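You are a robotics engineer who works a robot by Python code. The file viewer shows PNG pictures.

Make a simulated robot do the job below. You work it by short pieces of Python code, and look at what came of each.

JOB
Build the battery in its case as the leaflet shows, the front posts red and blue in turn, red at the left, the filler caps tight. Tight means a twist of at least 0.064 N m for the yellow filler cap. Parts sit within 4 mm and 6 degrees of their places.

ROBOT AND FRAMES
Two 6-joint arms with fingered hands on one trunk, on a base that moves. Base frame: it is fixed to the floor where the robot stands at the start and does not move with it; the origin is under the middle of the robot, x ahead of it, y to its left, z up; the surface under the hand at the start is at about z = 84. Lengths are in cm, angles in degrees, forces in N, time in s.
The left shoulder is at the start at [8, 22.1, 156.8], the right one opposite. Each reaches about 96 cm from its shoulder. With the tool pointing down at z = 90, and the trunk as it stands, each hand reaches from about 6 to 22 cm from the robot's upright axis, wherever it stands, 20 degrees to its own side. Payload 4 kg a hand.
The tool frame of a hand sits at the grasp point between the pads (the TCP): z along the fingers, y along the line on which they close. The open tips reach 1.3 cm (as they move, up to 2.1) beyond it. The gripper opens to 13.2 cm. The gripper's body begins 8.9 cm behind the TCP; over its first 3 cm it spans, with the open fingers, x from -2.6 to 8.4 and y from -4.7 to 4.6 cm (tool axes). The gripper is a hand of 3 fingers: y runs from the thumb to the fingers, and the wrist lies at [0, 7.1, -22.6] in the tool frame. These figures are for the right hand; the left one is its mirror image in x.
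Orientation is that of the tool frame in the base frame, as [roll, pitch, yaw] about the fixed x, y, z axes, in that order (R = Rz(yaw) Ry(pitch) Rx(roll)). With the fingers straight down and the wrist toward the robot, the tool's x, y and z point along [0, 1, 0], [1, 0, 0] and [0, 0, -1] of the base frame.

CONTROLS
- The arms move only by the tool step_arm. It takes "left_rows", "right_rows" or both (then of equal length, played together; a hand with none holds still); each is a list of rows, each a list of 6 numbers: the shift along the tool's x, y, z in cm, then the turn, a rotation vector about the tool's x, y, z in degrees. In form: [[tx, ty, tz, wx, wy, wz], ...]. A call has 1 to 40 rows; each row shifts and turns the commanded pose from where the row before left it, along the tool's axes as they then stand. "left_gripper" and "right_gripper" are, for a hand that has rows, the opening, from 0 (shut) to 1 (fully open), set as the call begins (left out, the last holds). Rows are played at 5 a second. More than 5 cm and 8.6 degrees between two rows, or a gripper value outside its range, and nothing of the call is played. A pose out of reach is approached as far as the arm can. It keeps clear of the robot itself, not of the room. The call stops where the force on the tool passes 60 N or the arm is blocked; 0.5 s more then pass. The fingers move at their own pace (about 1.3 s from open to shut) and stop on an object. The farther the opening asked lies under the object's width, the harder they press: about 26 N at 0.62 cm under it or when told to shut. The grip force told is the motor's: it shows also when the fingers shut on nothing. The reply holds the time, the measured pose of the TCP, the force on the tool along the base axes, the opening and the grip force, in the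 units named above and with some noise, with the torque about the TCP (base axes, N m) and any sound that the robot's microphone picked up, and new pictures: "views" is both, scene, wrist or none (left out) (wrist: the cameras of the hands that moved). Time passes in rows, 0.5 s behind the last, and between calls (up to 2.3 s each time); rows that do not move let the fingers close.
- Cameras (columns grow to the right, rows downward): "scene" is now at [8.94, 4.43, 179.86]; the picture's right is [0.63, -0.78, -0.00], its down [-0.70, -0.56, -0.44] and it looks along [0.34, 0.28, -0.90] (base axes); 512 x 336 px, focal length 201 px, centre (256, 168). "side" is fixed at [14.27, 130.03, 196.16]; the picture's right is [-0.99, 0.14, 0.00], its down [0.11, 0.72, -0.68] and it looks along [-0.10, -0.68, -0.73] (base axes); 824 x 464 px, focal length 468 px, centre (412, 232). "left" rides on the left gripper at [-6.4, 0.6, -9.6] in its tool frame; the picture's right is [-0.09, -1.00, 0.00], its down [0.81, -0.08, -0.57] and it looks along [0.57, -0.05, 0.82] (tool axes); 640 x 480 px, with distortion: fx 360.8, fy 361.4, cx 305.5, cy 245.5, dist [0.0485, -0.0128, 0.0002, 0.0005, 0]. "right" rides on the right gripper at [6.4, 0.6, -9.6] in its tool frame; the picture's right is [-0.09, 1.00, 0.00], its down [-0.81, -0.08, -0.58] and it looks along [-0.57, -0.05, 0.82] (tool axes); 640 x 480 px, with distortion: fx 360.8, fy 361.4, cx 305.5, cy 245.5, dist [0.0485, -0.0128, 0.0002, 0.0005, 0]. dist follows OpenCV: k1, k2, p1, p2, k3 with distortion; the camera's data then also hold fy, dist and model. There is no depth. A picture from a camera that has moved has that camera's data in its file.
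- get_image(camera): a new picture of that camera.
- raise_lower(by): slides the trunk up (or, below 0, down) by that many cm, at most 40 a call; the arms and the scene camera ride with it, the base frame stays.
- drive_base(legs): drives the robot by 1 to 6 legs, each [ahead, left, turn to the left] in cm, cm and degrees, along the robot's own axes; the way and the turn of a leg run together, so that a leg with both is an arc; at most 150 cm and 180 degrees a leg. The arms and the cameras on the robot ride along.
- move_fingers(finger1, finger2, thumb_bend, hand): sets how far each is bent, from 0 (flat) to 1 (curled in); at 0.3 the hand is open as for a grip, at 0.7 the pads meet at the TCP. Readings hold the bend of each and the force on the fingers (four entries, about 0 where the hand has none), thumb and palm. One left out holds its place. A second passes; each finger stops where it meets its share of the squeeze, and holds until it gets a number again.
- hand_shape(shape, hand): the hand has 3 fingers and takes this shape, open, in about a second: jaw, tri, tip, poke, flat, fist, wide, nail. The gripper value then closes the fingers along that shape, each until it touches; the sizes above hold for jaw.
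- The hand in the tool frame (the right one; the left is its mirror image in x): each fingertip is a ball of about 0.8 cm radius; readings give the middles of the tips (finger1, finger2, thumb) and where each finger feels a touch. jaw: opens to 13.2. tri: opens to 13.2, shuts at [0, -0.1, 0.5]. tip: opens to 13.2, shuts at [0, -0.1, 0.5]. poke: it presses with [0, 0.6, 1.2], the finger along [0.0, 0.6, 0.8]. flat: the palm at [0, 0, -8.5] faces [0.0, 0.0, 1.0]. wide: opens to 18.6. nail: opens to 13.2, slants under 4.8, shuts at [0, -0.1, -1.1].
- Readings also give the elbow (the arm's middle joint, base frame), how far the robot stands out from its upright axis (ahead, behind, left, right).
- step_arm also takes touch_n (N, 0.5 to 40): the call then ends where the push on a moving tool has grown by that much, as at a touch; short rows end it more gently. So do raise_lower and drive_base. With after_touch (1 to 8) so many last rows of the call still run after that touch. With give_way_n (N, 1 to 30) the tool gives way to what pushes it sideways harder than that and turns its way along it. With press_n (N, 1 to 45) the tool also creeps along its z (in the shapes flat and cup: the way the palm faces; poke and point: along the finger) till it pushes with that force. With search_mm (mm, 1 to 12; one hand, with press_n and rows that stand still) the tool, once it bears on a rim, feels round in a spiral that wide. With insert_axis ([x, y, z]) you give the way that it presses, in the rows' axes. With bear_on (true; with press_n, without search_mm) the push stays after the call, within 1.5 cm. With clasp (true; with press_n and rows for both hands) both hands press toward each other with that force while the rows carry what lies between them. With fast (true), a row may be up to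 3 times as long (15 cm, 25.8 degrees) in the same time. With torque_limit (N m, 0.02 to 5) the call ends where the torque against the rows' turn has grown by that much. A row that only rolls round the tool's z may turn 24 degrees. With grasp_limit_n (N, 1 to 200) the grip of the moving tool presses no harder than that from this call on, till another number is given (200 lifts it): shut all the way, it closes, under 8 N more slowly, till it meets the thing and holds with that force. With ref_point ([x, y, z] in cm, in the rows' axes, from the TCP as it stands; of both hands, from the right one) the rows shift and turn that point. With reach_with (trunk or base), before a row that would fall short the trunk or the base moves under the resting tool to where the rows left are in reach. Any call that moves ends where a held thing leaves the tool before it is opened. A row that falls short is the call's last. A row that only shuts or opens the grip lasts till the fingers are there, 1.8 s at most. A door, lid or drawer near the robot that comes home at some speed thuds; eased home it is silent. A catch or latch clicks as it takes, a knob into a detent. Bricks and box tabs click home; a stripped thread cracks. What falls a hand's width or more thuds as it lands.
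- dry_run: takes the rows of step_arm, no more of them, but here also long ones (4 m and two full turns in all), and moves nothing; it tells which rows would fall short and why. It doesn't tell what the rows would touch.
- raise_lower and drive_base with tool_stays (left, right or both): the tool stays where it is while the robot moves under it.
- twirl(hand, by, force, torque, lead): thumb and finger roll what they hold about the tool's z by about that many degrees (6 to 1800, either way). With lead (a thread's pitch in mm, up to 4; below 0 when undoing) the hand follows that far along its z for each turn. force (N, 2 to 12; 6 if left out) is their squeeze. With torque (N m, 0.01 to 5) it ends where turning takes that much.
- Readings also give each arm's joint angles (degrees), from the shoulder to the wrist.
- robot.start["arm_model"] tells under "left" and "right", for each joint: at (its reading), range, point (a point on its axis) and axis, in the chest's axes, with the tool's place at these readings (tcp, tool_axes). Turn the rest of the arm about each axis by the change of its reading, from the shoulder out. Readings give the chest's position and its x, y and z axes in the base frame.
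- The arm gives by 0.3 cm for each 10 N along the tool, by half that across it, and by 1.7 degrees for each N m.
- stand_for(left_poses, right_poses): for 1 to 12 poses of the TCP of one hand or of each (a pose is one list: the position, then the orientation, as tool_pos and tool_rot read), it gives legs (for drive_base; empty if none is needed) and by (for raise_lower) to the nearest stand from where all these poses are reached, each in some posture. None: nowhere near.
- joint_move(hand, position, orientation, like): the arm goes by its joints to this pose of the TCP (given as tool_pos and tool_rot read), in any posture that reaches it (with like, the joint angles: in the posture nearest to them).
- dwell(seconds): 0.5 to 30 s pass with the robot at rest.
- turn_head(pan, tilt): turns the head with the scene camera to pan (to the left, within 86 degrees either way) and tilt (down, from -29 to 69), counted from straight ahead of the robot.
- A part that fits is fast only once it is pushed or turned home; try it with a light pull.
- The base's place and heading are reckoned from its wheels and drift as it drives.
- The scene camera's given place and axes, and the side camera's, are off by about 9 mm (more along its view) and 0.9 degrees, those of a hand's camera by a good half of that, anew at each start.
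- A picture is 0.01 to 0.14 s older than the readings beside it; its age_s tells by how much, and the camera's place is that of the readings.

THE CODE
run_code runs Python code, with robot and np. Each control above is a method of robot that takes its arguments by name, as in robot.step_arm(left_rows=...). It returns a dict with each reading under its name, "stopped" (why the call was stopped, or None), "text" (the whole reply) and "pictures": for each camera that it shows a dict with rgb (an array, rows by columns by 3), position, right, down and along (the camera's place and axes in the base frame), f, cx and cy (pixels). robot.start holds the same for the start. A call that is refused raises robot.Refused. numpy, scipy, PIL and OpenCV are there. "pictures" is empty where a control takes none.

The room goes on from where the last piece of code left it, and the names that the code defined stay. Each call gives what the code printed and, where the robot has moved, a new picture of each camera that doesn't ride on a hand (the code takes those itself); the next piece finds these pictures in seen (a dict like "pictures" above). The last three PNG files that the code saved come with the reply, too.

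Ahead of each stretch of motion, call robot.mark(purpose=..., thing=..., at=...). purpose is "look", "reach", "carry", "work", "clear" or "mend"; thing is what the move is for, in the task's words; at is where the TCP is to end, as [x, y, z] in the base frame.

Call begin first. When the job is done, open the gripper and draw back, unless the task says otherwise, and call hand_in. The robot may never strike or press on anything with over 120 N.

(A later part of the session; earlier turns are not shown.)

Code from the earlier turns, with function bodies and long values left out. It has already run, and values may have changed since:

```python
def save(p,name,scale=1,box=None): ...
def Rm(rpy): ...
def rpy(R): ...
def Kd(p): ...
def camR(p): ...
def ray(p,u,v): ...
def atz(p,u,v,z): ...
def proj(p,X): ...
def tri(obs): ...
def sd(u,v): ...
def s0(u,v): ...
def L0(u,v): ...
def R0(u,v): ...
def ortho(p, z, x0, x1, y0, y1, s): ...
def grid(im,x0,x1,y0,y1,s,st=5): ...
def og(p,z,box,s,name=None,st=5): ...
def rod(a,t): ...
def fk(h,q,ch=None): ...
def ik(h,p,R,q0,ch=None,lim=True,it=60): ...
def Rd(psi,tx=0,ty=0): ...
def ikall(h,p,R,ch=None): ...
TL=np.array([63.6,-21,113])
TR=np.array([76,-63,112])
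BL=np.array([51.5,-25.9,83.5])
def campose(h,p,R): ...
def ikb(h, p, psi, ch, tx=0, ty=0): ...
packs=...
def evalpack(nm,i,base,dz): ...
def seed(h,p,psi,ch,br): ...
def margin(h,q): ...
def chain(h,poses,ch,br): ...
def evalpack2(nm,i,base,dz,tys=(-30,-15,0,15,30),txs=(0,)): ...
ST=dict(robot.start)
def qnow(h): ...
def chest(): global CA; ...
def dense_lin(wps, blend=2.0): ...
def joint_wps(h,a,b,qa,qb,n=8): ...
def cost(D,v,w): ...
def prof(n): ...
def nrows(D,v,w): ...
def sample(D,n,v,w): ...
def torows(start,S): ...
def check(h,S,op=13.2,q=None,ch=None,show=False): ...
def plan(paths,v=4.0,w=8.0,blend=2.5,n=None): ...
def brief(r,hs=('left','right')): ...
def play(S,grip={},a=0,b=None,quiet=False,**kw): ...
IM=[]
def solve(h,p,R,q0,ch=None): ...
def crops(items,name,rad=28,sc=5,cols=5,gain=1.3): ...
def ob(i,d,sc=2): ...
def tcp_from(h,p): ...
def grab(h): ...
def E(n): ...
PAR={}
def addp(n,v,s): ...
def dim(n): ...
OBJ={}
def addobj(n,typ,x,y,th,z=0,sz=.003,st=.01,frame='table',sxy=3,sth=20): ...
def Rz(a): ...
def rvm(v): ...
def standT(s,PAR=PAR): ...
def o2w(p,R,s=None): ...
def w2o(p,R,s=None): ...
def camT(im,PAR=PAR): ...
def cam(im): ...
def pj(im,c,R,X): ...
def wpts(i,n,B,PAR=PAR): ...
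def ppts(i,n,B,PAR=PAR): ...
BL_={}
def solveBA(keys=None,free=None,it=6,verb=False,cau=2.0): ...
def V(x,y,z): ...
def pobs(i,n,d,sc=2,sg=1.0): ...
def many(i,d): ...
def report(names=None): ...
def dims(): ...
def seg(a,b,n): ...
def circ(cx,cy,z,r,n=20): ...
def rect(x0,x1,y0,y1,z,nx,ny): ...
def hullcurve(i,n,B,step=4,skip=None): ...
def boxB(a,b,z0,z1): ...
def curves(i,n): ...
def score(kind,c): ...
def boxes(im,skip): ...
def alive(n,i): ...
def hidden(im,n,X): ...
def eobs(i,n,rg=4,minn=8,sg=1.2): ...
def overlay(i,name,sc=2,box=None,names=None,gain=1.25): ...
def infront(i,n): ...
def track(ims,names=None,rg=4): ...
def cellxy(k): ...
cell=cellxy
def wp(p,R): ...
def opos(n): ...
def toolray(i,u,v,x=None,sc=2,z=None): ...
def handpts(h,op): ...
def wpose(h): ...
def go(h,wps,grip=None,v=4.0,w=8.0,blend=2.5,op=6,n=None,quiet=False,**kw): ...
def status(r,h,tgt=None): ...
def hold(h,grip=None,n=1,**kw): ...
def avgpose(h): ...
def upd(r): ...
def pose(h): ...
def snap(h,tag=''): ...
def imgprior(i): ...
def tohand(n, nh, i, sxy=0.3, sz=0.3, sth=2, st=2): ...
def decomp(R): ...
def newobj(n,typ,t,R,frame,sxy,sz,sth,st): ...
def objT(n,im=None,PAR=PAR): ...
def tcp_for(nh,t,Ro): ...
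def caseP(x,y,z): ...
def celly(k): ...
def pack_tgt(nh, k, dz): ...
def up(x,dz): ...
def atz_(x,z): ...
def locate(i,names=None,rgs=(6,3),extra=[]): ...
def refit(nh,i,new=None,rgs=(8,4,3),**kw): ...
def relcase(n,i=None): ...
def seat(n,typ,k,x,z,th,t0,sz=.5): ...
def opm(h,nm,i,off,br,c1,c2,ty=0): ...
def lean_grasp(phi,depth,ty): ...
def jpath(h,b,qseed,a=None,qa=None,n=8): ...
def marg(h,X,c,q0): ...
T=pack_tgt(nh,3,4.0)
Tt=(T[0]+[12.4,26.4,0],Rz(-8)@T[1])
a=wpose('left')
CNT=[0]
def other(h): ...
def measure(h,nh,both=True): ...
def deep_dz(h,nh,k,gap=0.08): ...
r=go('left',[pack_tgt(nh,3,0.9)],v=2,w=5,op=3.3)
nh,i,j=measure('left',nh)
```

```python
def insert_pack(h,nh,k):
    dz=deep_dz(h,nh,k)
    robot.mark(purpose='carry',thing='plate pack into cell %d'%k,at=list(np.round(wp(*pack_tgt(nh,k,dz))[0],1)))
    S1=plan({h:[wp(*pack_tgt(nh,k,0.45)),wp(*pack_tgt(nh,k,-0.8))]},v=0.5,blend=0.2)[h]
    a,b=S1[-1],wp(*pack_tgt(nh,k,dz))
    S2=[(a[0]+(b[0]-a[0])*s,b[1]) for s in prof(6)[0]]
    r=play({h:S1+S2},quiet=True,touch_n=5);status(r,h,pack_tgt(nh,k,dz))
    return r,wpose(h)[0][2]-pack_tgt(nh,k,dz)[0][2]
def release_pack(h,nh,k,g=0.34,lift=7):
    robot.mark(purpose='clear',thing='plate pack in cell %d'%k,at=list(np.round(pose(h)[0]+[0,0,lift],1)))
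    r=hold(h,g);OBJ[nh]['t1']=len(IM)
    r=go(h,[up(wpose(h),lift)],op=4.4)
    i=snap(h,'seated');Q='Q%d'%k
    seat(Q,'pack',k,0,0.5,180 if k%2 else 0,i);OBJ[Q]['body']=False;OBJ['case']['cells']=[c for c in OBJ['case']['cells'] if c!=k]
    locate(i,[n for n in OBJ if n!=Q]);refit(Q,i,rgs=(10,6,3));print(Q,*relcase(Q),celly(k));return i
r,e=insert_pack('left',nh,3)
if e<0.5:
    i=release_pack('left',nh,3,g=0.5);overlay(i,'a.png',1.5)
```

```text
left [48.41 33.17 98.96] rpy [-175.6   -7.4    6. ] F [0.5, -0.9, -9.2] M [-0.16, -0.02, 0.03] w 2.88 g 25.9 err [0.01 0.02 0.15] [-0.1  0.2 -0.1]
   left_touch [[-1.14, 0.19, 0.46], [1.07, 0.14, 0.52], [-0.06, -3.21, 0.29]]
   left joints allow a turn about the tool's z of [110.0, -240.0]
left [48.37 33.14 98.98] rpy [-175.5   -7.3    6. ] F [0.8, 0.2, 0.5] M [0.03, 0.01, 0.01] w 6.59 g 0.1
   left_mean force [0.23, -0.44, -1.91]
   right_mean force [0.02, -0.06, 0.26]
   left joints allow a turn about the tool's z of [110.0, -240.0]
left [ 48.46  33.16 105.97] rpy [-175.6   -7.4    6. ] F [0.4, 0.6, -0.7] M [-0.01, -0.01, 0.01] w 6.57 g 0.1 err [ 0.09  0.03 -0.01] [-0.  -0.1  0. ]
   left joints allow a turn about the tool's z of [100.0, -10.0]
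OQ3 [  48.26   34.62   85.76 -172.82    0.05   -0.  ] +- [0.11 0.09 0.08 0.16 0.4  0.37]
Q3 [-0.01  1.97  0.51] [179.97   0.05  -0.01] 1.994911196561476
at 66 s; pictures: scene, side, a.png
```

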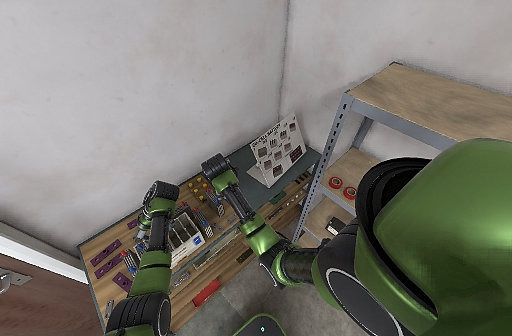

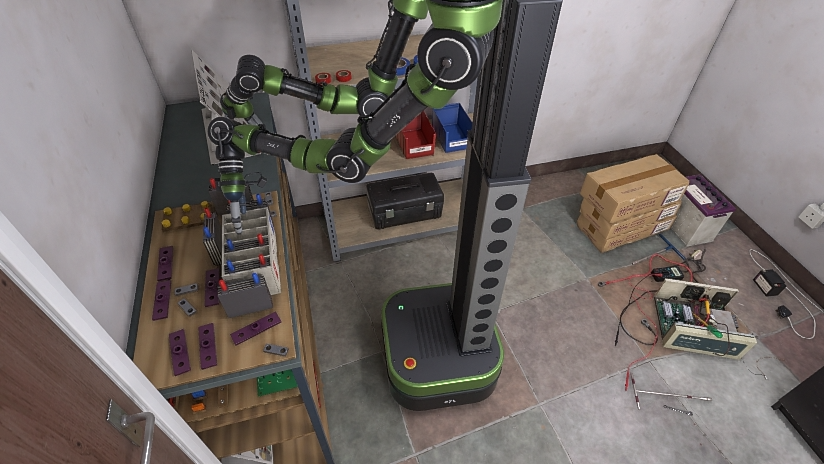

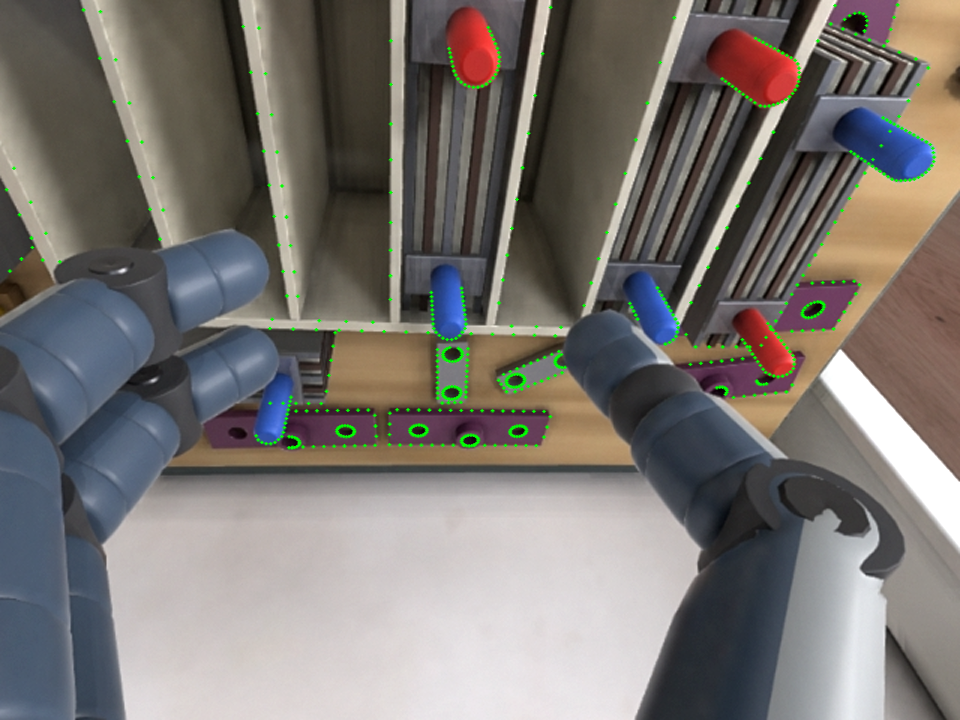

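```python
solveBA(it=2);report(['mleft','mright','S2','Ocase','OP1','OP2','OP3','OP5']);dims()
for n in ('P1','P2','P3','P5'): packs[n]=(tuple(PAR['O'+n][:2]),PAR['O'+n][3]);print(n,*relcase(n))
def opm(h,nm,i,off,br,c,ty=0):
    xy,d=packs[nm];dt=PAR['Ocase'][3]+(180 if i%2 else 0);rot=(dt-d+180)%360-180;a=d+off;b=a+rot;o=np.array([-.3,-.1,.25])
    m1=chain(h,[(o+(*xy,95.6),a,0,ty),(o+(*xy,106),a,0,ty)],np.array(c),br)
    m2=chain(h,[(o+(*cell(i),111.5),b,0,ty),(o+(*cell(i),98.4),b,0,ty)],np.array(c),br)
    return np.round(m1+m2).astype(int).tolist()
for x in (0,3):
  for y in (24,29,33):
    for z in (152,148,144):
        c=[x,y,z];print(c,'L:P3',opm('left','P3',5,90,-1,c),'P5',opm('left','P5',2,-90,-1,c),'P2',opm('left','P2',4,-90,-1,c),'P1',opm('left','P1',6,-90,-1,c),' R:P5',opm('right','P5',2,-90,1,c),'P2',opm('right','P2',4,-90,1,c),'P1',opm('right','P1',6,-90,1,c))
```

```text
mleft [-0.2  -0.77 -0.43  0.4   0.49 -0.42] +- [0.04 0.04 0.07 0.04 0.04 0.06]
mright [-0.14 -0.25 -0.19  0.03  0.36 -0.12] +- [0.03 0.03 0.06 0.03 0.04 0.06]
S2 [ 0.24  0.1  -0.06] +- [0.07 0.07 0.07]
Ocase [48.52 32.66  0.    7.21  0.   -0.  ] +- [0.06 0.06 0.   0.1  0.01 0.01]
OP1 [57.08  6.39 -0.    4.5  -0.   -0.  ] +- [0.05 0.05 0.   0.12 0.01 0.01]
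OP2 [50.27 16.55 -0.    0.94  0.    0.  ] +- [0.05 0.06 0.   0.3  0.01 0.01]
OP3 [ 60.38  24.57   0.   -82.59   0.     0.  ] +- [0.05 0.05 0.   0.12 0.01 0.01]
OP5 [48.56 48.53  0.    8.84 -0.   -0.  ] +- [0.07 0.07 0.   0.12 0.01 0.01]
{'one': (1.0, 0.0), 'z0': (85.22, 0.07), 'pa': (6.06, 0.01), 'pb': (1.66, 0.0), 'ph': (10.85, 0.03), 'ps': (4.2, 0.01), 'pr': (0.59, 0.0), 'pt': (14.39, 0.03), 'prt': (0.42, 0.01), 'pc': (0.32, 0.02), 'cl': (12.29, 0.02), 'cw': (6.69, 0.02), 'ch': (12.02, 0.02), 'cwall': (0.48, 0.02), 'cdiv': (0.41, 0.01), 'cpitch': (3.99, 0.01), 'vl': (6.57, 0.01), 'vw': (1.89, 0.01), 'vt': (0.61, 0.02), 'vh': (0.69, 0.0), 'vni': (0.69, 0.01), 'vnh': (1.65, 0.02), 'kl': (3.1, 0.01), 'kw': (1.1, 0.01), 'kt': (0.69, 0.02), 'kh': (0.7, 0.0), 'ks': (2.0, 0.01), 'yr': (1.04, 0.01), 'yt': (2.34, 0.04), 'yh': (1.37, 0.03), 'vs': (4.2, 0.01)}
P1 [  5.2  -27.14  -0.  ] [-2.71 -0.    0.  ]
P2 [ -0.28 -16.21  -0.  ] [-6.27  0.    0.  ]
P3 [10.75 -9.51  0.  ] [-89.8   0.    0. ]
P5 [ 2.03 15.74  0.  ] [ 1.63 -0.    0.  ]
[0, 24, 152] L:P3 [9, -7, 21, 29] P5 [-1, -2, 8, 14] P2 [35, 28, 17, 25] P1 [49, 37, 20, 33]  R:P5 [44, 35, 24, 33] P2 [15, 10, 17, 25] P1 [-7, -7, 9, 15]
[0, 24, 148] L:P3 [2, -11, 15, 27] P5 [-1, -3, 6, 12] P2 [32, 25, 14, 22] P1 [45, 32, 15, 31]  R:P5 [40, 32, 19, 30] P2 [13, 9, 15, 22] P1 [-7, -7, 8, 13]
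[0, 24, 144] L:P3 [-4, -15, 9, 24] P5 [-2, -3, 5, 10] P2 [30, 20, 8, 20] P1 [40, 28, 9, 28]  R:P5 [37, 27, 14, 28] P2 [11, 7, 12, 20] P1 [-7, -8, 6, 11]
[0, 29, 152] L:P3 [14, -5, 20, 35] P5 [8, 5, 14, 21] P2 [41, 31, 20, 31] P1 [33, 40, 20, 38]  R:P5 [38, 31, 20, 28] P2 [7, 4, 13, 19] P1 [-15, 4, 8]
[0, 29, 148] L:P3 [4, -10, 14, 32] P5 [7, 4, 12, 19] P2 [37, 26, 14, 28] P1 [45, 35, 15, 33]  R:P5 [35, 28, 18, 26] P2 [6, 3, 11, 17] P1 [-14, 3, 7]
[0, 29, 144] L:P3 [-2, -15, 9, 27] P5 [6, 3, 8, 17] P2 [34, 20, 8, 25] P1 [43, 30, 10, 27]  R:P5 [32, 24, 12, 23] P2 [5, 2, 9, 15] P1 [-14, 2, 6]
[0, 33, 152] L:P3 [-99, 20, 38] P5 [15, 11, 18, 27] P2 [45, 32, 20, 35] P1 [-99, 21, 38]  R:P5 [34, 27, 17, 24] P2 [0, -1, 9, 14] P1 [-21, 0, 2]
[0, 33, 148] L:P3 [12, -9, 15, 32] P5 [13, 9, 14, 24] P2 [40, 27, 14, 32] P1 [25, 39, 16, 32]  R:P5 [31, 25, 15, 22] P2 [0, -2, 7, 12] P1 [-20, -1, 2]
[0, 33, 144] L:P3 [1, -13, 9, 27] P5 [12, 7, 7, 22] P2 [35, 22, 9, 27] P1 [38, 34, 11, 27]  R:P5 [29, 22, 11, 20] P2 [-1, -3, 5, 11] P1 [-19, -2, 1]
[3, 24, 152] L:P3 [4, -10, 19, 31] P5 [-1, -2, 9, 15] P2 [37, 28, 18, 27] P1 [48, 34, 18, 35]  R:P5 [45, 34, 22, 35] P2 [17, 12, 19, 27] P1 [-7, -7, 11, 17]
[3, 24, 148] L:P3 [-2, -15, 13, 28] P5 [-1, -3, 7, 13] P2 [34, 23, 13, 24] P1 [43, 29, 13, 32]  R:P5 [41, 29, 17, 32] P2 [15, 10, 16, 24] P1 [-7, -7, 9, 15]
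[3, 24, 144] L:P3 [-7, -19, 6, 25] P5 [-2, -3, 5, 11] P2 [31, 17, 6, 21] P1 [37, 24, 7, 26]  R:P5 [37, 24, 12, 29] P2 [13, 8, 10, 22] P1 [-7, -7, 7, 13]
[3, 29, 152] L:P3 [6, -10, 18, 37] P5 [9, 6, 15, 23] P2 [42, 29, 18, 33] P1 [45, 36, 18, 36]  R:P5 [40, 32, 21, 31] P2 [9, 5, 14, 21] P1 [-15, 5, 10]
[3, 29, 148] L:P3 [-1, -15, 12, 31] P5 [8, 4, 13, 21] P2 [37, 23, 12, 30] P1 [45, 31, 13, 31]  R:P5 [37, 27, 16, 28] P2 [7, 4, 12, 19] P1 [-14, 4, 9]
[3, 29, 144] L:P3 [-7, -19, 7, 25] P5 [6, 3, 6, 18] P2 [32, 18, 6, 26] P1 [40, 27, 7, 25]  R:P5 [34, 22, 10, 25] P2 [6, 3, 9, 17] P1 [-14, 2, 7]
[3, 33, 152] L:P3 [11, -8, 18, 36] P5 [16, 12, 19, 29] P2 [43, 29, 18, 37] P1 [24, 39, 18, 36]  R:P5 [36, 29, 18, 27] P2 [1, -1, 10, 16] P1 [-21, 1, 4]
[3, 33, 148] L:P3 [2, -13, 12, 30] P5 [15, 10, 12, 26] P2 [38, 24, 12, 31] P1 [39, 34, 13, 30]  R:P5 [33, 26, 15, 24] P2 [1, -1, 8, 14] P1 [-20, 0, 3]
[3, 33, 144] L:P3 [-5, -18, 7, 25] P5 [13, 8, 5, 23] P2 [32, 19, 6, 25] P1 [43, 30, 8, 25]  R:P5 [30, 20, 9, 22] P2 [0, -2, 6, 13] P1 [-19, -1, 2]
at 66 s; pictures: none, as the robot has not moved
```

```python
for c in ([1,30,151],[2,30,150],[3,30,151],[2,30,146]):
    print(c,[(ty,opm('left','P3',5,90,-1,c,ty)) for ty in (8,12,16)])
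def anyq(h,p,psi,c,br):
    q,rel=seed(h,p,psi,np.array(c,float),br);q,e=ik(h,np.array(p)+[-.3,-.1,.25],Rd(psi),q,np.array(c,float),lim=False,it=30)
    return margin(h,q) if e<.1 else -99
def yawset(h,p,c,zs,br,mm=2):
    sh=np.array(c[:2])+[7.4,22 if h=='left' else -22];az=np.degrees(np.arctan2(p[1]-sh[1],p[0]-sh[0]));ok=[]
    for rel in np.arange(0,180,8)*br:
        psi=rel+az+90
        if all(anyq(h,[p[0],p[1],z],psi,c,br)>mm for z in zs): ok.append(round(psi))
    return (min(ok),max(ok)) if ok else None
for c in ([2,30,151],[2,30,144]):
    print(c)
    for n in ['C1','C2','C3','C4','C5','C6','K1','K2','K3','K4','K5','c1','c3','c4','c6']:
        p=PAR['O'+n];print('  ',n,np.round(p[:2],1),round(p[3]),*['%s%+d %s'%(h[0],br,yawset(h,p,c,(87,92),br)) for h in('left','right') for br in(-1,1)])
    for k in (1,3,6): print('  cell',k,*['%s%+d %s'%(h[0],br,yawset(h,cell(k),c,(99,104),br)) for h in('left','right') for br in(-1,1)])
```

```text
[1, 30, 151] [(8, [8, -7, 22, 37]), (12, [8, -5, 24, 37]), (16, [9, -4, 26, 37])]
[2, 30, 150] [(8, [5, -9, 19, 37]), (12, [5, -8, 22, 37]), (16, [6, -6, 24, 38])]
[3, 30, 151] [(8, [5, -9, 20, 38]), (12, [5, -8, 23, 39]), (16, [6, -6, 24, 38])]
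[2, 30, 146] [(8, [-1, -13, 13, 33]), (12, [0, -12, 15, 35]), (16, [1, -10, 17, 33])]
[2, 30, 151]
   C1 [76.1 27.9] 99 l-1 None l+1 None r-1 None r+1 None
   C2 [74.1 42.1] 97 l-1 (-87, -71) l+1 (233, 249) r-1 None r+1 None
   C3 [60.4 39.4] 97 l-1 (-92, 20) l+1 (132, 244) r-1 (-46, 26) r+1 (218, 290)
   C4 [65.8 60. ] 107 l-1 (-70, 18) l+1 (178, 266) r-1 None r+1 None
   C5 [58.8 59.1] 102 l-1 (-70, 34) l+1 (162, 266) r-1 None r+1 None
   C6 [46.4 55.4] 26 l-1 (-73, 15) l+1 (175, 263) r-1 (-26, 38) r+1 (246, 310)
   K1 [46.5  2.3] 101 l-1 (-131, -83) l+1 (157, 205) r-1 (-87, 1) r+1 (161, 249)
   K2 [46.6 11. ] 16 l-1 (-126, -22) l+1 (106, 210) r-1 (-73, 15) r+1 (175, 263)
   K3 [67.8 39.3] 11 l-1 (-90, -26) l+1 (182, 246) r-1 (-50, -42) r+1 (278, 286)
   K4 [66.5 45.8] 130 l-1 (-84, 4) l+1 (164, 252) r-1 None r+1 None
   K5 [40.7 63. ] -20 l-1 (-59, 29) l+1 (189, 277) r-1 (-18, 22) r+1 (278, 318)
   c1 [66.8 10.3] 0 l-1 None l+1 None r-1 (-76, 12) r+1 (172, 260)
   c3 [78.7 11.8] 0 l-1 None l+1 None r-1 None r+1 None
   c4 [67.6  4.3] 0 l-1 None l+1 None r-1 (-82, 6) r+1 (166, 254)
   c6 [79.5  5.9] 0 l-1 None l+1 None r-1 None r+1 None
  cell 1 l-1 (-92, -28) l+1 (180, 244) r-1 (-36, 44) r+1 (220, 300)
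  cell 3 l-1 (-102, -30) l+1 (162, 234) r-1 (-44, 28) r+1 (220, 292)
  cell 6 l-1 (-114, -42) l+1 (142, 222) r-1 (-58, 14) r+1 (206, 278)
[2, 30, 144]
   C1 [76.1 27.9] 99 l-1 None l+1 None r-1 (-61, -37) r+1 (251, 275)
   C2 [74.1 42.1] 97 l-1 (-87, -31) l+1 (193, 249) r-1 None r+1 None
   C3 [60.4 39.4] 97 l-1 (-92, -4) l+1 (156, 244) r-1 (-46, 66) r+1 (186, 290)
   C4 [65.8 60. ] 107 l-1 (-70, 34) l+1 (162, 266) r-1 None r+1 None
   C5 [58.8 59.1] 102 l-1 (-70, 18) l+1 (178, 266) r-1 None r+1 None
   C6 [46.4 55.4] 26 l-1 (-73, -1) l+1 (191, 263) r-1 (-26, 78) r+1 (206, 310)
   K1 [46.5  2.3] 101 l-1 (-131, -51) l+1 (125, 205) r-1 (-87, -15) r+1 (177, 249)
   K2 [46.6 11. ] 16 l-1 (-126, -30) l+1 (114, 210) r-1 (-73, -1) r+1 (191, 263)
   K3 [67.8 39.3] 11 l-1 (-90, 14) l+1 (142, 246) r-1 (-50, 6) r+1 (230, 286)
   K4 [66.5 45.8] 130 l-1 (-84, 20) l+1 (148, 252) r-1 (-44, -12) r+1 (260, 292)
   K5 [40.7 63. ] -20 l-1 (-59, 13) l+1 (205, 277) r-1 (-18, 62) r+1 (246, 318)
   c1 [66.8 10.3] 0 l-1 None l+1 None r-1 (-76, 28) r+1 (156, 260)
   c3 [78.7 11.8] 0 l-1 None l+1 None r-1 (-75, -51) r+1 (237, 261)
   c4 [67.6  4.3] 0 l-1 None l+1 None r-1 (-82, 22) r+1 (150, 254)
   c6 [79.5  5.9] 0 l-1 None l+1 None r-1 (-80, -64) r+1 (240, 256)
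  cell 1 l-1 (-92, -44) l+1 (196, 244) r-1 (-36, 28) r+1 (236, 300)
  cell 3 l-1 (-102, -46) l+1 (178, 234) r-1 (-44, 12) r+1 (236, 292)
  cell 6 l-1 (-114, -50) l+1 (158, 222) r-1 (-58, -2) r+1 (222, 278)
at 66 s; pictures: none, as the robot has not moved
```

```python
def chestw(): return o2w(chest(),np.eye(3))[0]
c=chestw();print(c)
dlt=Rz(-ST['robot x, y, heading'][2])@(np.array([3,30,0])-[c[0],c[1],0]);print(dlt)
robot.mark(purpose='reach',thing='plate pack for cell 5',at=[60.1,24.5,95.6])
r=upd(robot.drive_base(legs=[[float(dlt[0]),float(dlt[1]),0]]));print(r['stopped'],ST['robot x, y, heading'])
STAND=3;addp('S3',PAR['S2'],[1,1,1])
r=upd(robot.raise_lower(by=-4));status(r,'left');status(r,'right');print(ST['chest position'])
i=snap('left','D');j=snap('right','D')
for rg in (10,6,3):
    track([i,j],[n for n in OBJ if OBJ[n]['frame']!='tool'],rg);solveBA([k for k in BL_ if BL_[k][0] in(i,j)],['S3','I%d'%i,'I%d'%j],it=3)
solveBA([k for k in BL_ if BL_[k][0] in(i,j)],['S3'],it=1,verb=True)
report(['S3','I%d'%i,'I%d'%j])
overlay(i,'a.png',1.5);overlay(j,'b.png',1.5)
```

```text
[-13.23  26.9  158.57]
[16.27  2.87  0.  ]
None [2.58, 29.8, 0.6]
left [ 64.48  36.1  101.95] rpy [-175.6   -7.4    6. ] F [0.7, -0.3, 0.7] M [-0.02, 0.0, 0.01] w 6.57 g 0.1
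right [ 63.59   7.53 108.04] rpy [ 179.9   -0.1 -108.2] F [-0.4, -0.5, -0.9] M [0.01, 0.0, -0.01] w 5.31 g 0.0
[2.91, 29.48, 154.74]
29 P3:0.6 C1:0.3 C2:0.2 C3:0.6 C4:0.3 C5:0.4 K3:0.2 K4:0.2
30 P1:0.4 P2:2.6 P3:0.7 C1:0.3 C2:0.4 K2:0.3 K3:0.4 K4:0.3 c1:0.4 c2:0.3 c3:0.4 c4:1.0 c5:0.3 c6:0.4
S3 [ 0.28  0.11 -0.1 ] +- [0.   0.01 0.01]
I29 [ 0.01  0.01  0.02 -0.01 -0.03 -0.01] +- [0.06 0.06 0.02 0.06 0.04 0.06]
I30 [-0.01 -0.01 -0.02 -0.02  0.05  0.01] +- [0.06 0.06 0.02 0.04 0.05 0.06]
at 69 s; pictures: scene, side, a.png, b.png
```

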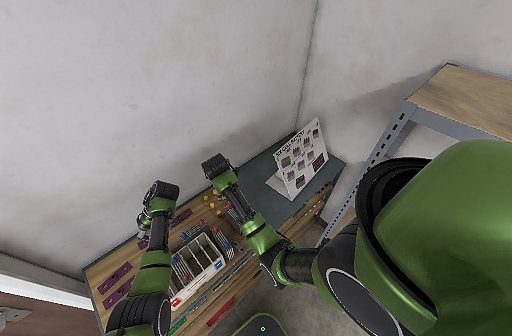

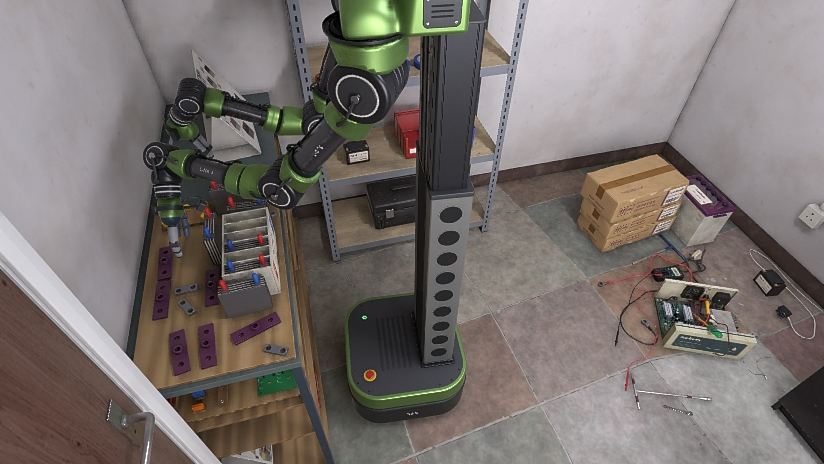

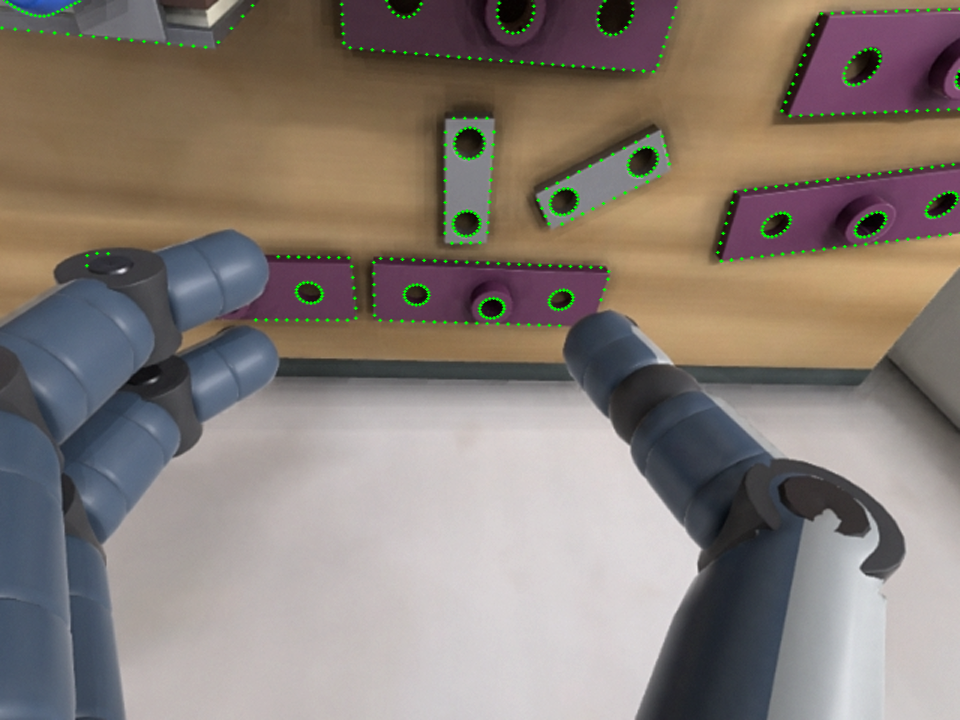

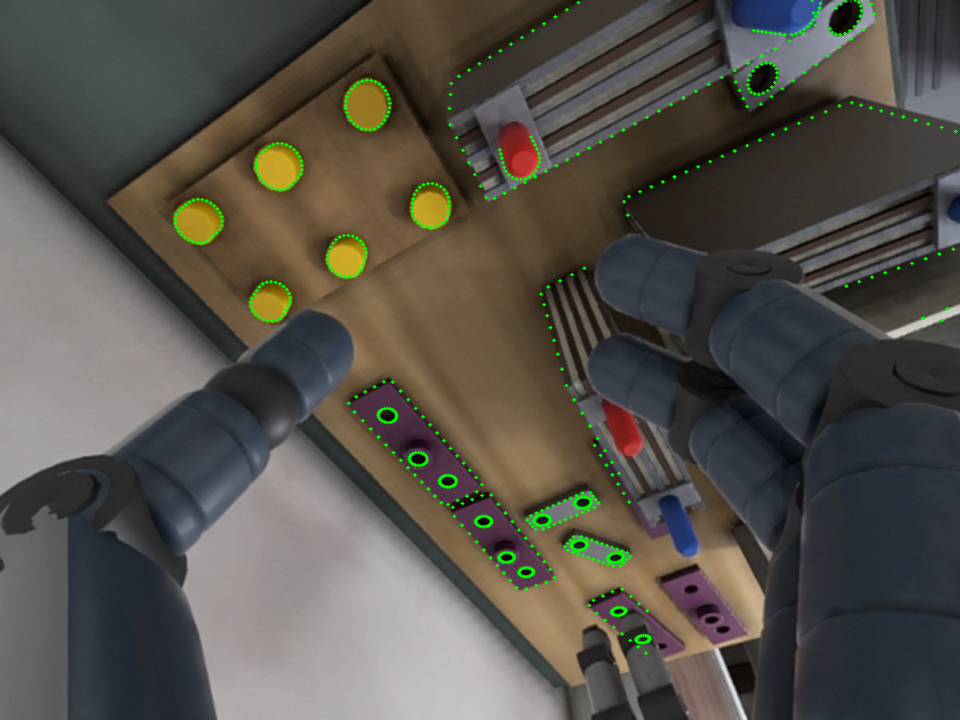

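```python
def armspheres(h,S,op=8):
    q=qnow(h);ch=chest();H=handpts(h,op);out=[]
    for p,R in S:
        q,e=ik(h,p+np.array([-.3,-.1,.25]),R,q,ch,lim=False);pts=fk(h,q,ch)[2]
        X=[np.r_[p+R@x[:3],x[3]] for x in H]+[np.r_[pts[2]+(pts[4]-pts[2])*s,6.5 if s<.4 else 5] for s in np.linspace(0,1,7)]
        out.append(np.array(X))
    return out
def armgap(S):
    n=len(next(iter(S.values())));A={h:armspheres(h,S.get(h,[pose(h)]*n)) for h in('left','right')}
    g=[(np.linalg.norm(a[:,None,:3]-b[None,:,:3],axis=2)-a[:,None,3]-b[None,:,3]).min() for a,b in zip(A['left'],A['right'])]
    lf=np.array([BL+(TL-BL)*s+(TR-TL)*u for s in np.linspace(0,1,12) for u in(0,.1,.2)])
    l=min((np.linalg.norm(b[:,None,:3]-lf[None],axis=2)-b[:,None,3]).min() for b in A['right'])
    return round(min(g),1),round(l,1)
def end_grasp(n,off,depth=0.85):
    t,th=opos(n);Rg=Rd(th+off);return t+[0,0,dim('ph')-depth+.45]+Rg[:,1]*.06,Rg
G=end_grasp('P3',90);print(G[0],rpy(G[1]))
wr,qb=jpath('right',wp([51,-5,107],Rd(-25)),[-10,10,100,35,-90,110]);print(qb)
wl=[wp(G[0]+[1.5,0.3,6.3],G[1]),wp(*up(G,3.3))]
S=plan({'left':wl,'right':wr},w=8.3,blend=2);print(len(S['left']))
print(check('left',S['left'],op=13.2),check('left',[wp(*G)]));print(check('right',S['right'],op=5.4),armgap(S))
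print(robot.dry_run(left_rows=torows(pose('left'),S['left']),right_rows=torows(pose('right'),S['right']))['text'])
```

```text
[60.38 24.51 95.67] [180.     0.     7.41]
[  27.84    8.31  107.84   43.45 -111.18  105.82]
38
{'margin': np.float64(1.7), 'dq': np.float64(0.8), 'zmin': np.float64(97.7), 'wall': np.float64(15.6), 'q': array([ -35.,   41.,   43.,  -31., -110.,  -53.])} {'margin': np.float64(12.0), 'dq': np.float64(31.4), 'zmin': np.float64(94.4), 'wall': np.float64(18.4), 'q': array([ -35.,   44.,   31.,  -29., -103.,  -48.])}
{'margin': np.float64(3.8), 'dq': np.float64(8.1), 'zmin': np.float64(105.7), 'wall': np.float64(14.3), 'q': array([  28.,    8.,  108.,   43., -111.,  106.])} (np.float64(4.6), np.float64(9.2))
every row is in reach
left fingertips at the last pose, as now bent (base frame): [[59.5, 20.1, 98.4], [61.9, 20.4, 98.4], [59.6, 28.5, 98.5]]
right fingertips at the last pose, as now bent (base frame): [[50.5, -8.7, 106.3], [48.3, -7.6, 106.4], [52.3, -1.9, 106.5]]
at 69 s; pictures: scene, side
```

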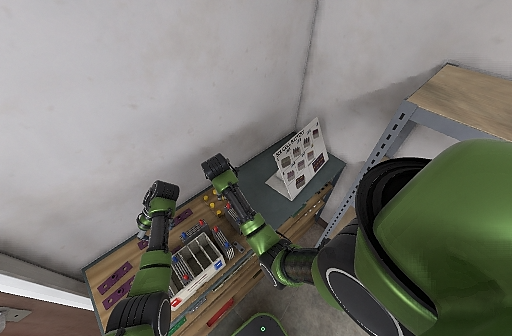

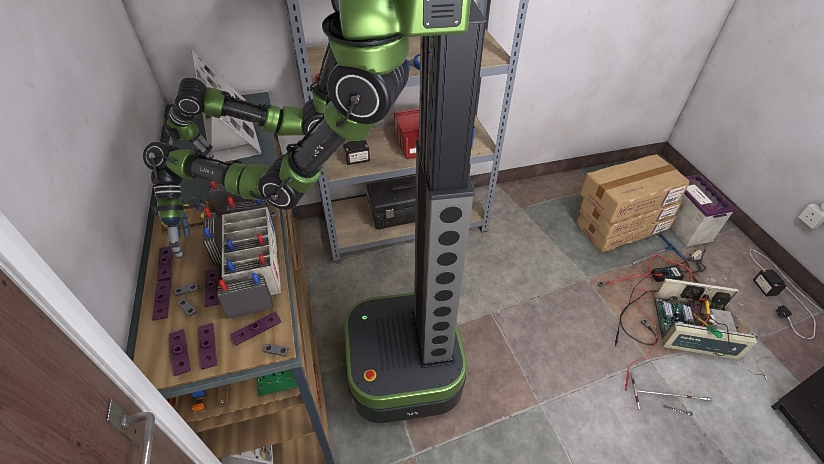

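```python
Sl=plan({'left':wl},blend=2,n=10)['left'];S['left']=[pose('left')]*(len(S['right'])-10)+Sl
print(armgap(S))
r=play(S,{'left':1.0})
i=snap('left','overP3');j=snap('right','park');locate(i);locate(j);solveBA([k for k in BL_ if BL_[k][1]=='P3' or BL_[k][0]==i],['OP3','I%d'%i],it=2);report(['OP3','I%d'%i])
status(r,'left',up(G,3.3));print(ST['left_fingertips'])
overlay(i,'a.png',1.5);overlay(j,'b.png',1.5)
```

```text
(np.float64(6.8), np.float64(9.2))
left pos [60.23, 24.43, 98.86] rot [-179.9, 0.2, 7.3] F [-0.6, -0.4, -0.5] M [-0.05, 0.0, 0.04] w 13.19 g 0.0 q [ -35.   42.   42.  -31. -110.  -52.]
right pos [50.8, -5.09, 106.86] rot [-179.9, -0.1, -24.9] F [0.4, -0.2, -0.3] M [-0.01, 0.02, -0.01] w 5.31 g 0.0 q [  28.    8.  108.   44. -111.  106.]
OP3 [ 60.38  24.57   0.   -82.58   0.     0.  ] +- [0.   0.01 0.   0.06 0.01 0.01]
I31 [-0.09 -0.04 -0.07 -0.01 -0.04  0.03] +- [0.01 0.01 0.02 0.03 0.04 0.03]
left [60.41 24.46 98.88] rpy [-179.9    0.2    7.3] F [-0.6, -0.4, -0.5] M [-0.05, 0.0, 0.04] w 13.19 g 0.0 err [ 0.03 -0.05 -0.09] [ 0.1  0.2 -0.1]
   left joints allow a turn about the tool's z of [120.0, -220.0]
   right joints allow a turn about the tool's z of [70.0, 0.0]
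[[-1.21, 7.4, 0.47], [1.23, 7.41, 0.43], [0.0, -7.52, 0.37]]
at 78 s; pictures: scene, side, a.png, b.png
```

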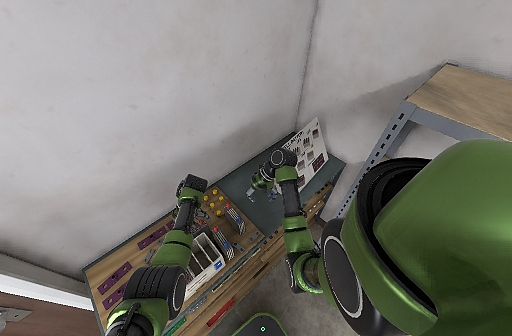

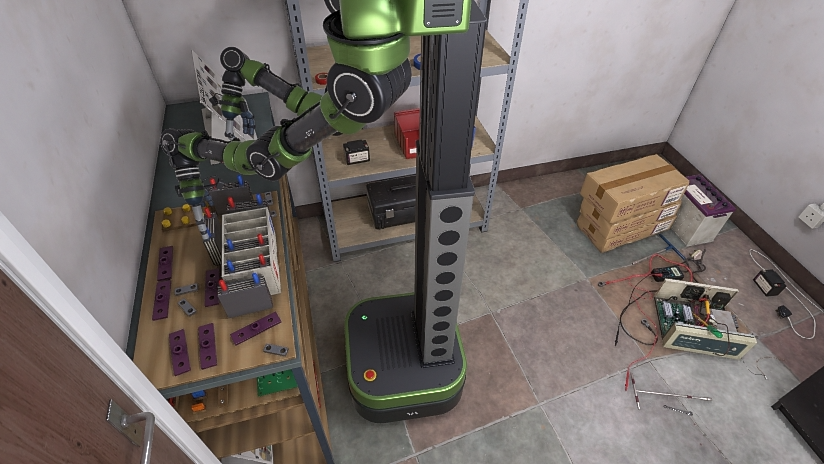

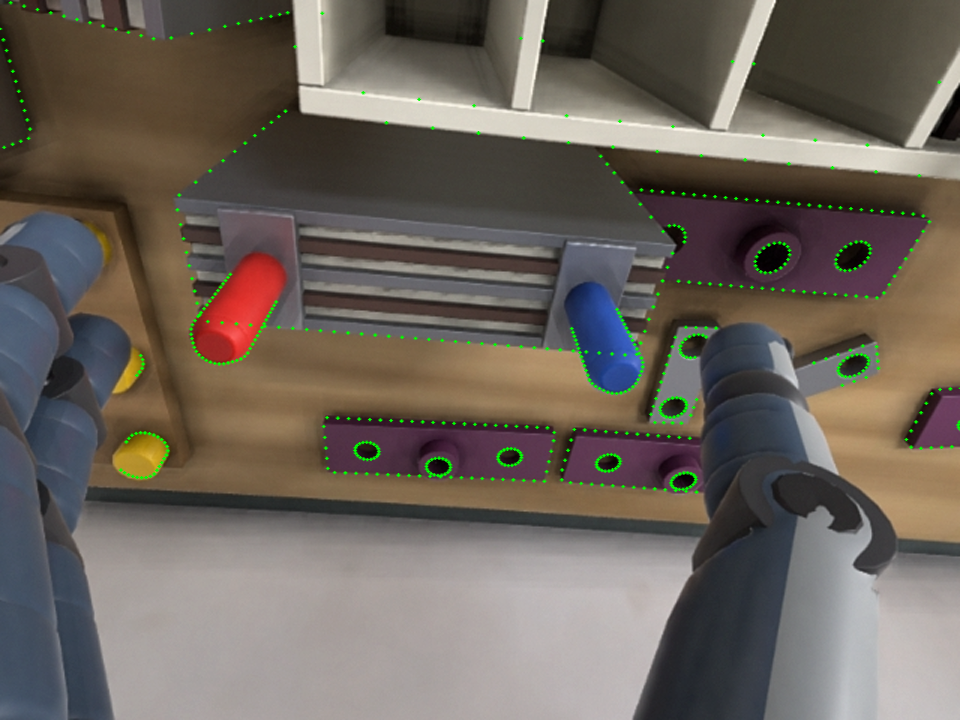

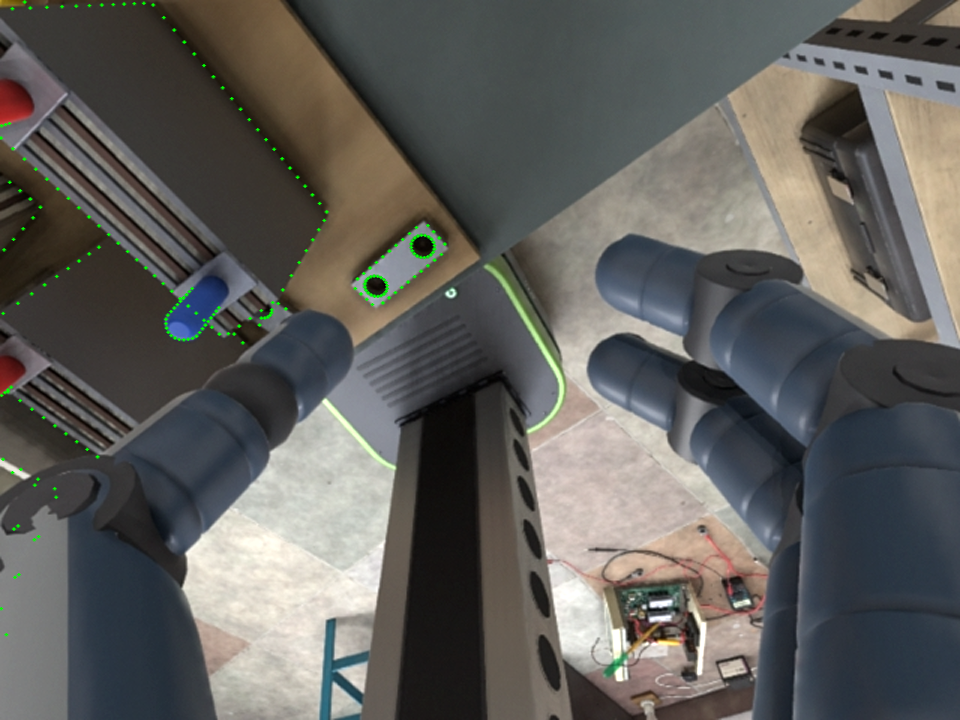

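```python
def grasp_pack(h,n,G,lim=26):
    r=go(h,[G],v=1.5,op=13.2,touch_n=4)
    if r['stopped']: return None
    r=hold(h,0.0,grasp_limit_n=lim);print(ST[h+'_fingertips'],ST[h+'_finger forces'])
    j=snap(h,'held'+n);locate(j,[m for m in OBJ if m!=n]);tohand(n,n+'h',j);nh=refit(n+'h',j,rgs=(8,5,3));t,R=objT(nh,IM[j]);print(t,np.round(decomp(R),2))
    return nh,j
nh,j=grasp_pack('left','P3',end_grasp('P3',90));overlay(j,'a.png',1.5)
a=wpose('left');T=pack_tgt(nh,5,0.9);print(T[0],rpy(T[1]))
wps=[(a[0]+[.2,0,2.5],a[1]),(a[0]+[1.5,.3,9],Rz(-20)@a[1]),(np.r_[a[0][:2]+[.5,.6],111.6],Rz(-42)@a[1]),atz_(T,111.6),T]
S=plan({'left':[wp(*x) for x in wps]},v=3.6,w=7,blend=2.5);print(check('left',S['left'],op=12,show=True),armgap(S))
```

```text
left [60.52 24.57 95.63] rpy [179.9  -0.    7.4] F [-0.1, 0.2, 0.0] M [-0.01, 0.03, -0.01] w 13.19 g 0.2 err [ 0.14  0.06 -0.04] [-0.1 -0.  -0. ]
   left joints allow a turn about the tool's z of [120.0, -10.0]
left [60.59 24.62 95.77] rpy [179.8  -0.1   7.4] F [-0.3, 3.4, 1.1] M [-0.17, 0.02, 0.0] w 11.91 g 25.9
   left_mean force [-0.03, 1.38, 0.14]
   left_touch [[-1.2, 6.22, 0.27], [1.21, 6.23, 0.34], [0.06, -6.01, -0.5]]
   right_mean force [-0.06, -0.19, 0.04]
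   left joints allow a turn about the tool's z of [120.0, -10.0]
[[-1.16, 6.7, 0.52], [1.24, 6.7, 0.43], [0.01, -6.68, 0.49]] [12.4, 12.4, 0.1, 0.0, 28.2, 0.1]
OP3h [ -0.12  -0.01 -10.44 -89.86   0.41   0.19] +- [0.05 0.05 0.02 0.3  0.23 0.24]
[60.34 24.58 85.27] [-82.47   0.15   0.14]
[ 49.36  26.65 108.58] [179.59  -0.19 -82.93]
[60.3 24.5 97.1] [180.  -0.   7.] [ -34.   43.   37.  -30. -106.  -50.] [ 9.   5.2 95.9 18.2]
[60.7 24.6 99.6] [180.  -0.   3.] [ -35.   41.   45.  -33. -109.  -58.] [ 5.8  8.4 98.4 18.4]
[ 61.1  24.7 101.9] [180.  -0.  -4.] [ -35.   39.   52.  -36. -110.  -67.] [  5.4   9.  100.6  18.7]
[ 61.5  24.8 104.2] [180.  -0. -11.] [ -35.   38.   58.  -38. -109.  -75.] [  5.8   8.8 102.9  18.2]
[ 61.4  24.9 106.3] [180.  -0. -18.] [ -35.   36.   65.  -40. -109.  -84.] [  6.2   8.7 105.1  18.3]
[ 61.1  25.  108.5] [180.  -0. -25.] [ -35.   34.   71.  -41. -108.  -92.] [  6.8   8.4 107.2  18.5]
[ 60.8  25.1 110.6] [180.  -0. -32.] [ -35.   33.   77.  -42. -107. -101.] [  7.7   8.1 109.4  18.2]
[ 59.7  25.2 111.6] [180.  -0. -38.] [ -36.   31.   83.  -41. -106. -108.] [  9.2   6.9 110.3  18.6]
[ 58.1  25.4 111.6] [180.  -0. -45.] [ -37.   27.   89.  -40. -104. -113.] [ 11.2   5.9 110.3  19.7]
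[ 56.4  25.6 111.6] [180.  -0. -52.] [ -37.   24.   94.  -39. -102. -119.] [ 13.2   5.7 110.3  20.8]
[ 54.8  25.8 111.6] [180.  -0. -59.] [ -38.   21.   99.  -37. -100. -125.] [ 15.2   5.5 110.3  22.1]
[ 53.1  26.  111.6] [180.  -0. -66.] [ -39.   18.  103.  -34.  -98. -130.] [ 17.1   5.4 110.3  23.4]
[ 51.4  26.2 111.6] [180.  -0. -73.] [ -39.   15.  108.  -32.  -96. -135.] [ 19.    5.3 110.3  24.8]
[ 49.8  26.4 111.5] [180.  -0. -80.] [ -40.   12.  112.  -29.  -94. -141.] [ 20.8   5.2 110.3  26.4]
[ 49.1  26.5 109.6] [180.  -0. -83.] [ -40.    9.  111.  -27.  -91. -141.] [ 24.2   3.4 108.4  27. ]
[ 49.1  26.5 108.6] [180.  -0. -83.] [ -40.    9.  110.  -27.  -89. -141.] [ 25.8   1.6 107.3  27. ]
{'margin': np.float64(5.4), 'dq': np.float64(9.0), 'zmin': np.float64(95.9), 'wall': np.float64(18.2), 'q': array([ -40.,    9.,  110.,  -27.,  -89., -141.])} (np.float64(13.6), np.float64(13.1))
at 81 s; pictures: scene, side, a.png
```

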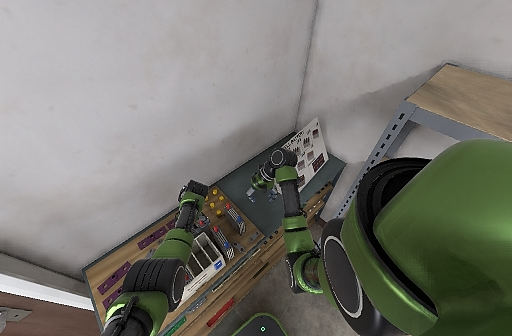

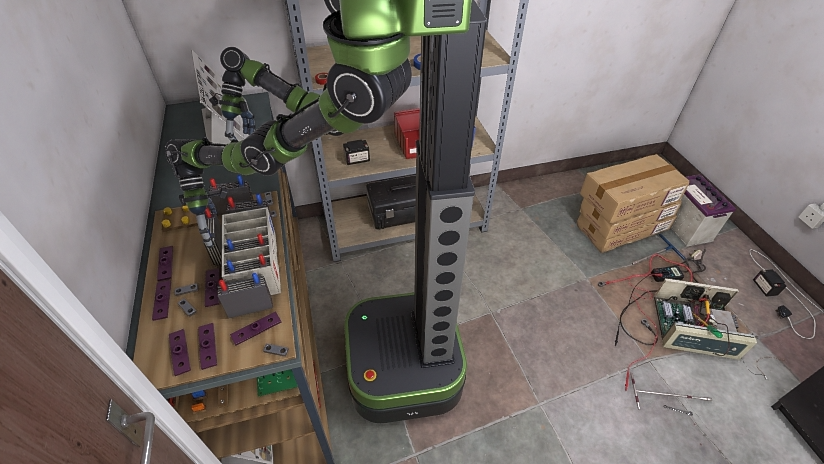

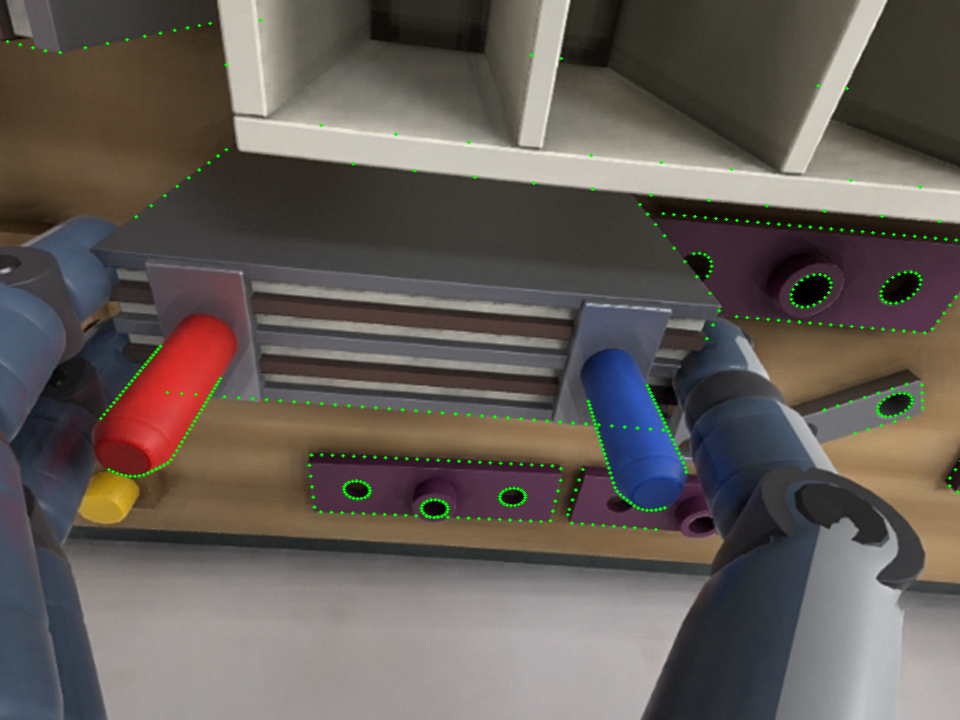

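```python
robot.mark(purpose='carry',thing='plate pack for cell 5',at=list(np.round(wp(*pack_tgt(nh,5,-9))[0],1)))
r=play(S,quiet=True);status(r,'left',T)
nh,i,j=measure('left',nh,both=False);print(celly(5),deep_dz('left',nh,5),ST['left_finger forces'])
overlay(i,'a.png',2)
```

```text
left [ 49.43  26.58 108.68] rpy [179.6   0.  -82.7] F [0.6, 0.0, -9.8] M [-0.03, -0.05, -0.01] w 11.90 g 26.2 err [ 0.07 -0.07  0.11] [0.2 0.  0.2]
   left_touch [[-1.21, 6.22, 0.35], [1.26, 6.17, 0.34], [0.07, -6.04, -0.49]]
   left joints allow a turn about the tool's z of [30.0, -50.0]
OP3h_2 [ -0.    -0.02 -10.51 -89.9    0.45  -0.33] +- [0.02 0.04 0.02 0.24 0.2  0.12]
in case: [-0.09 -6.09 12.88] [-179.8    -0.21   -0.02] tips [[-1.16, 6.7, 0.52], [1.24, 6.7, 0.43], [0.01, -6.68, 0.49]]
-5.985584144570593 -9.090724946048582 [13.7, 13.7, 0.0, 0.1, 26.9, 0.0]
at 85 s; pictures: scene, side, a.png
```

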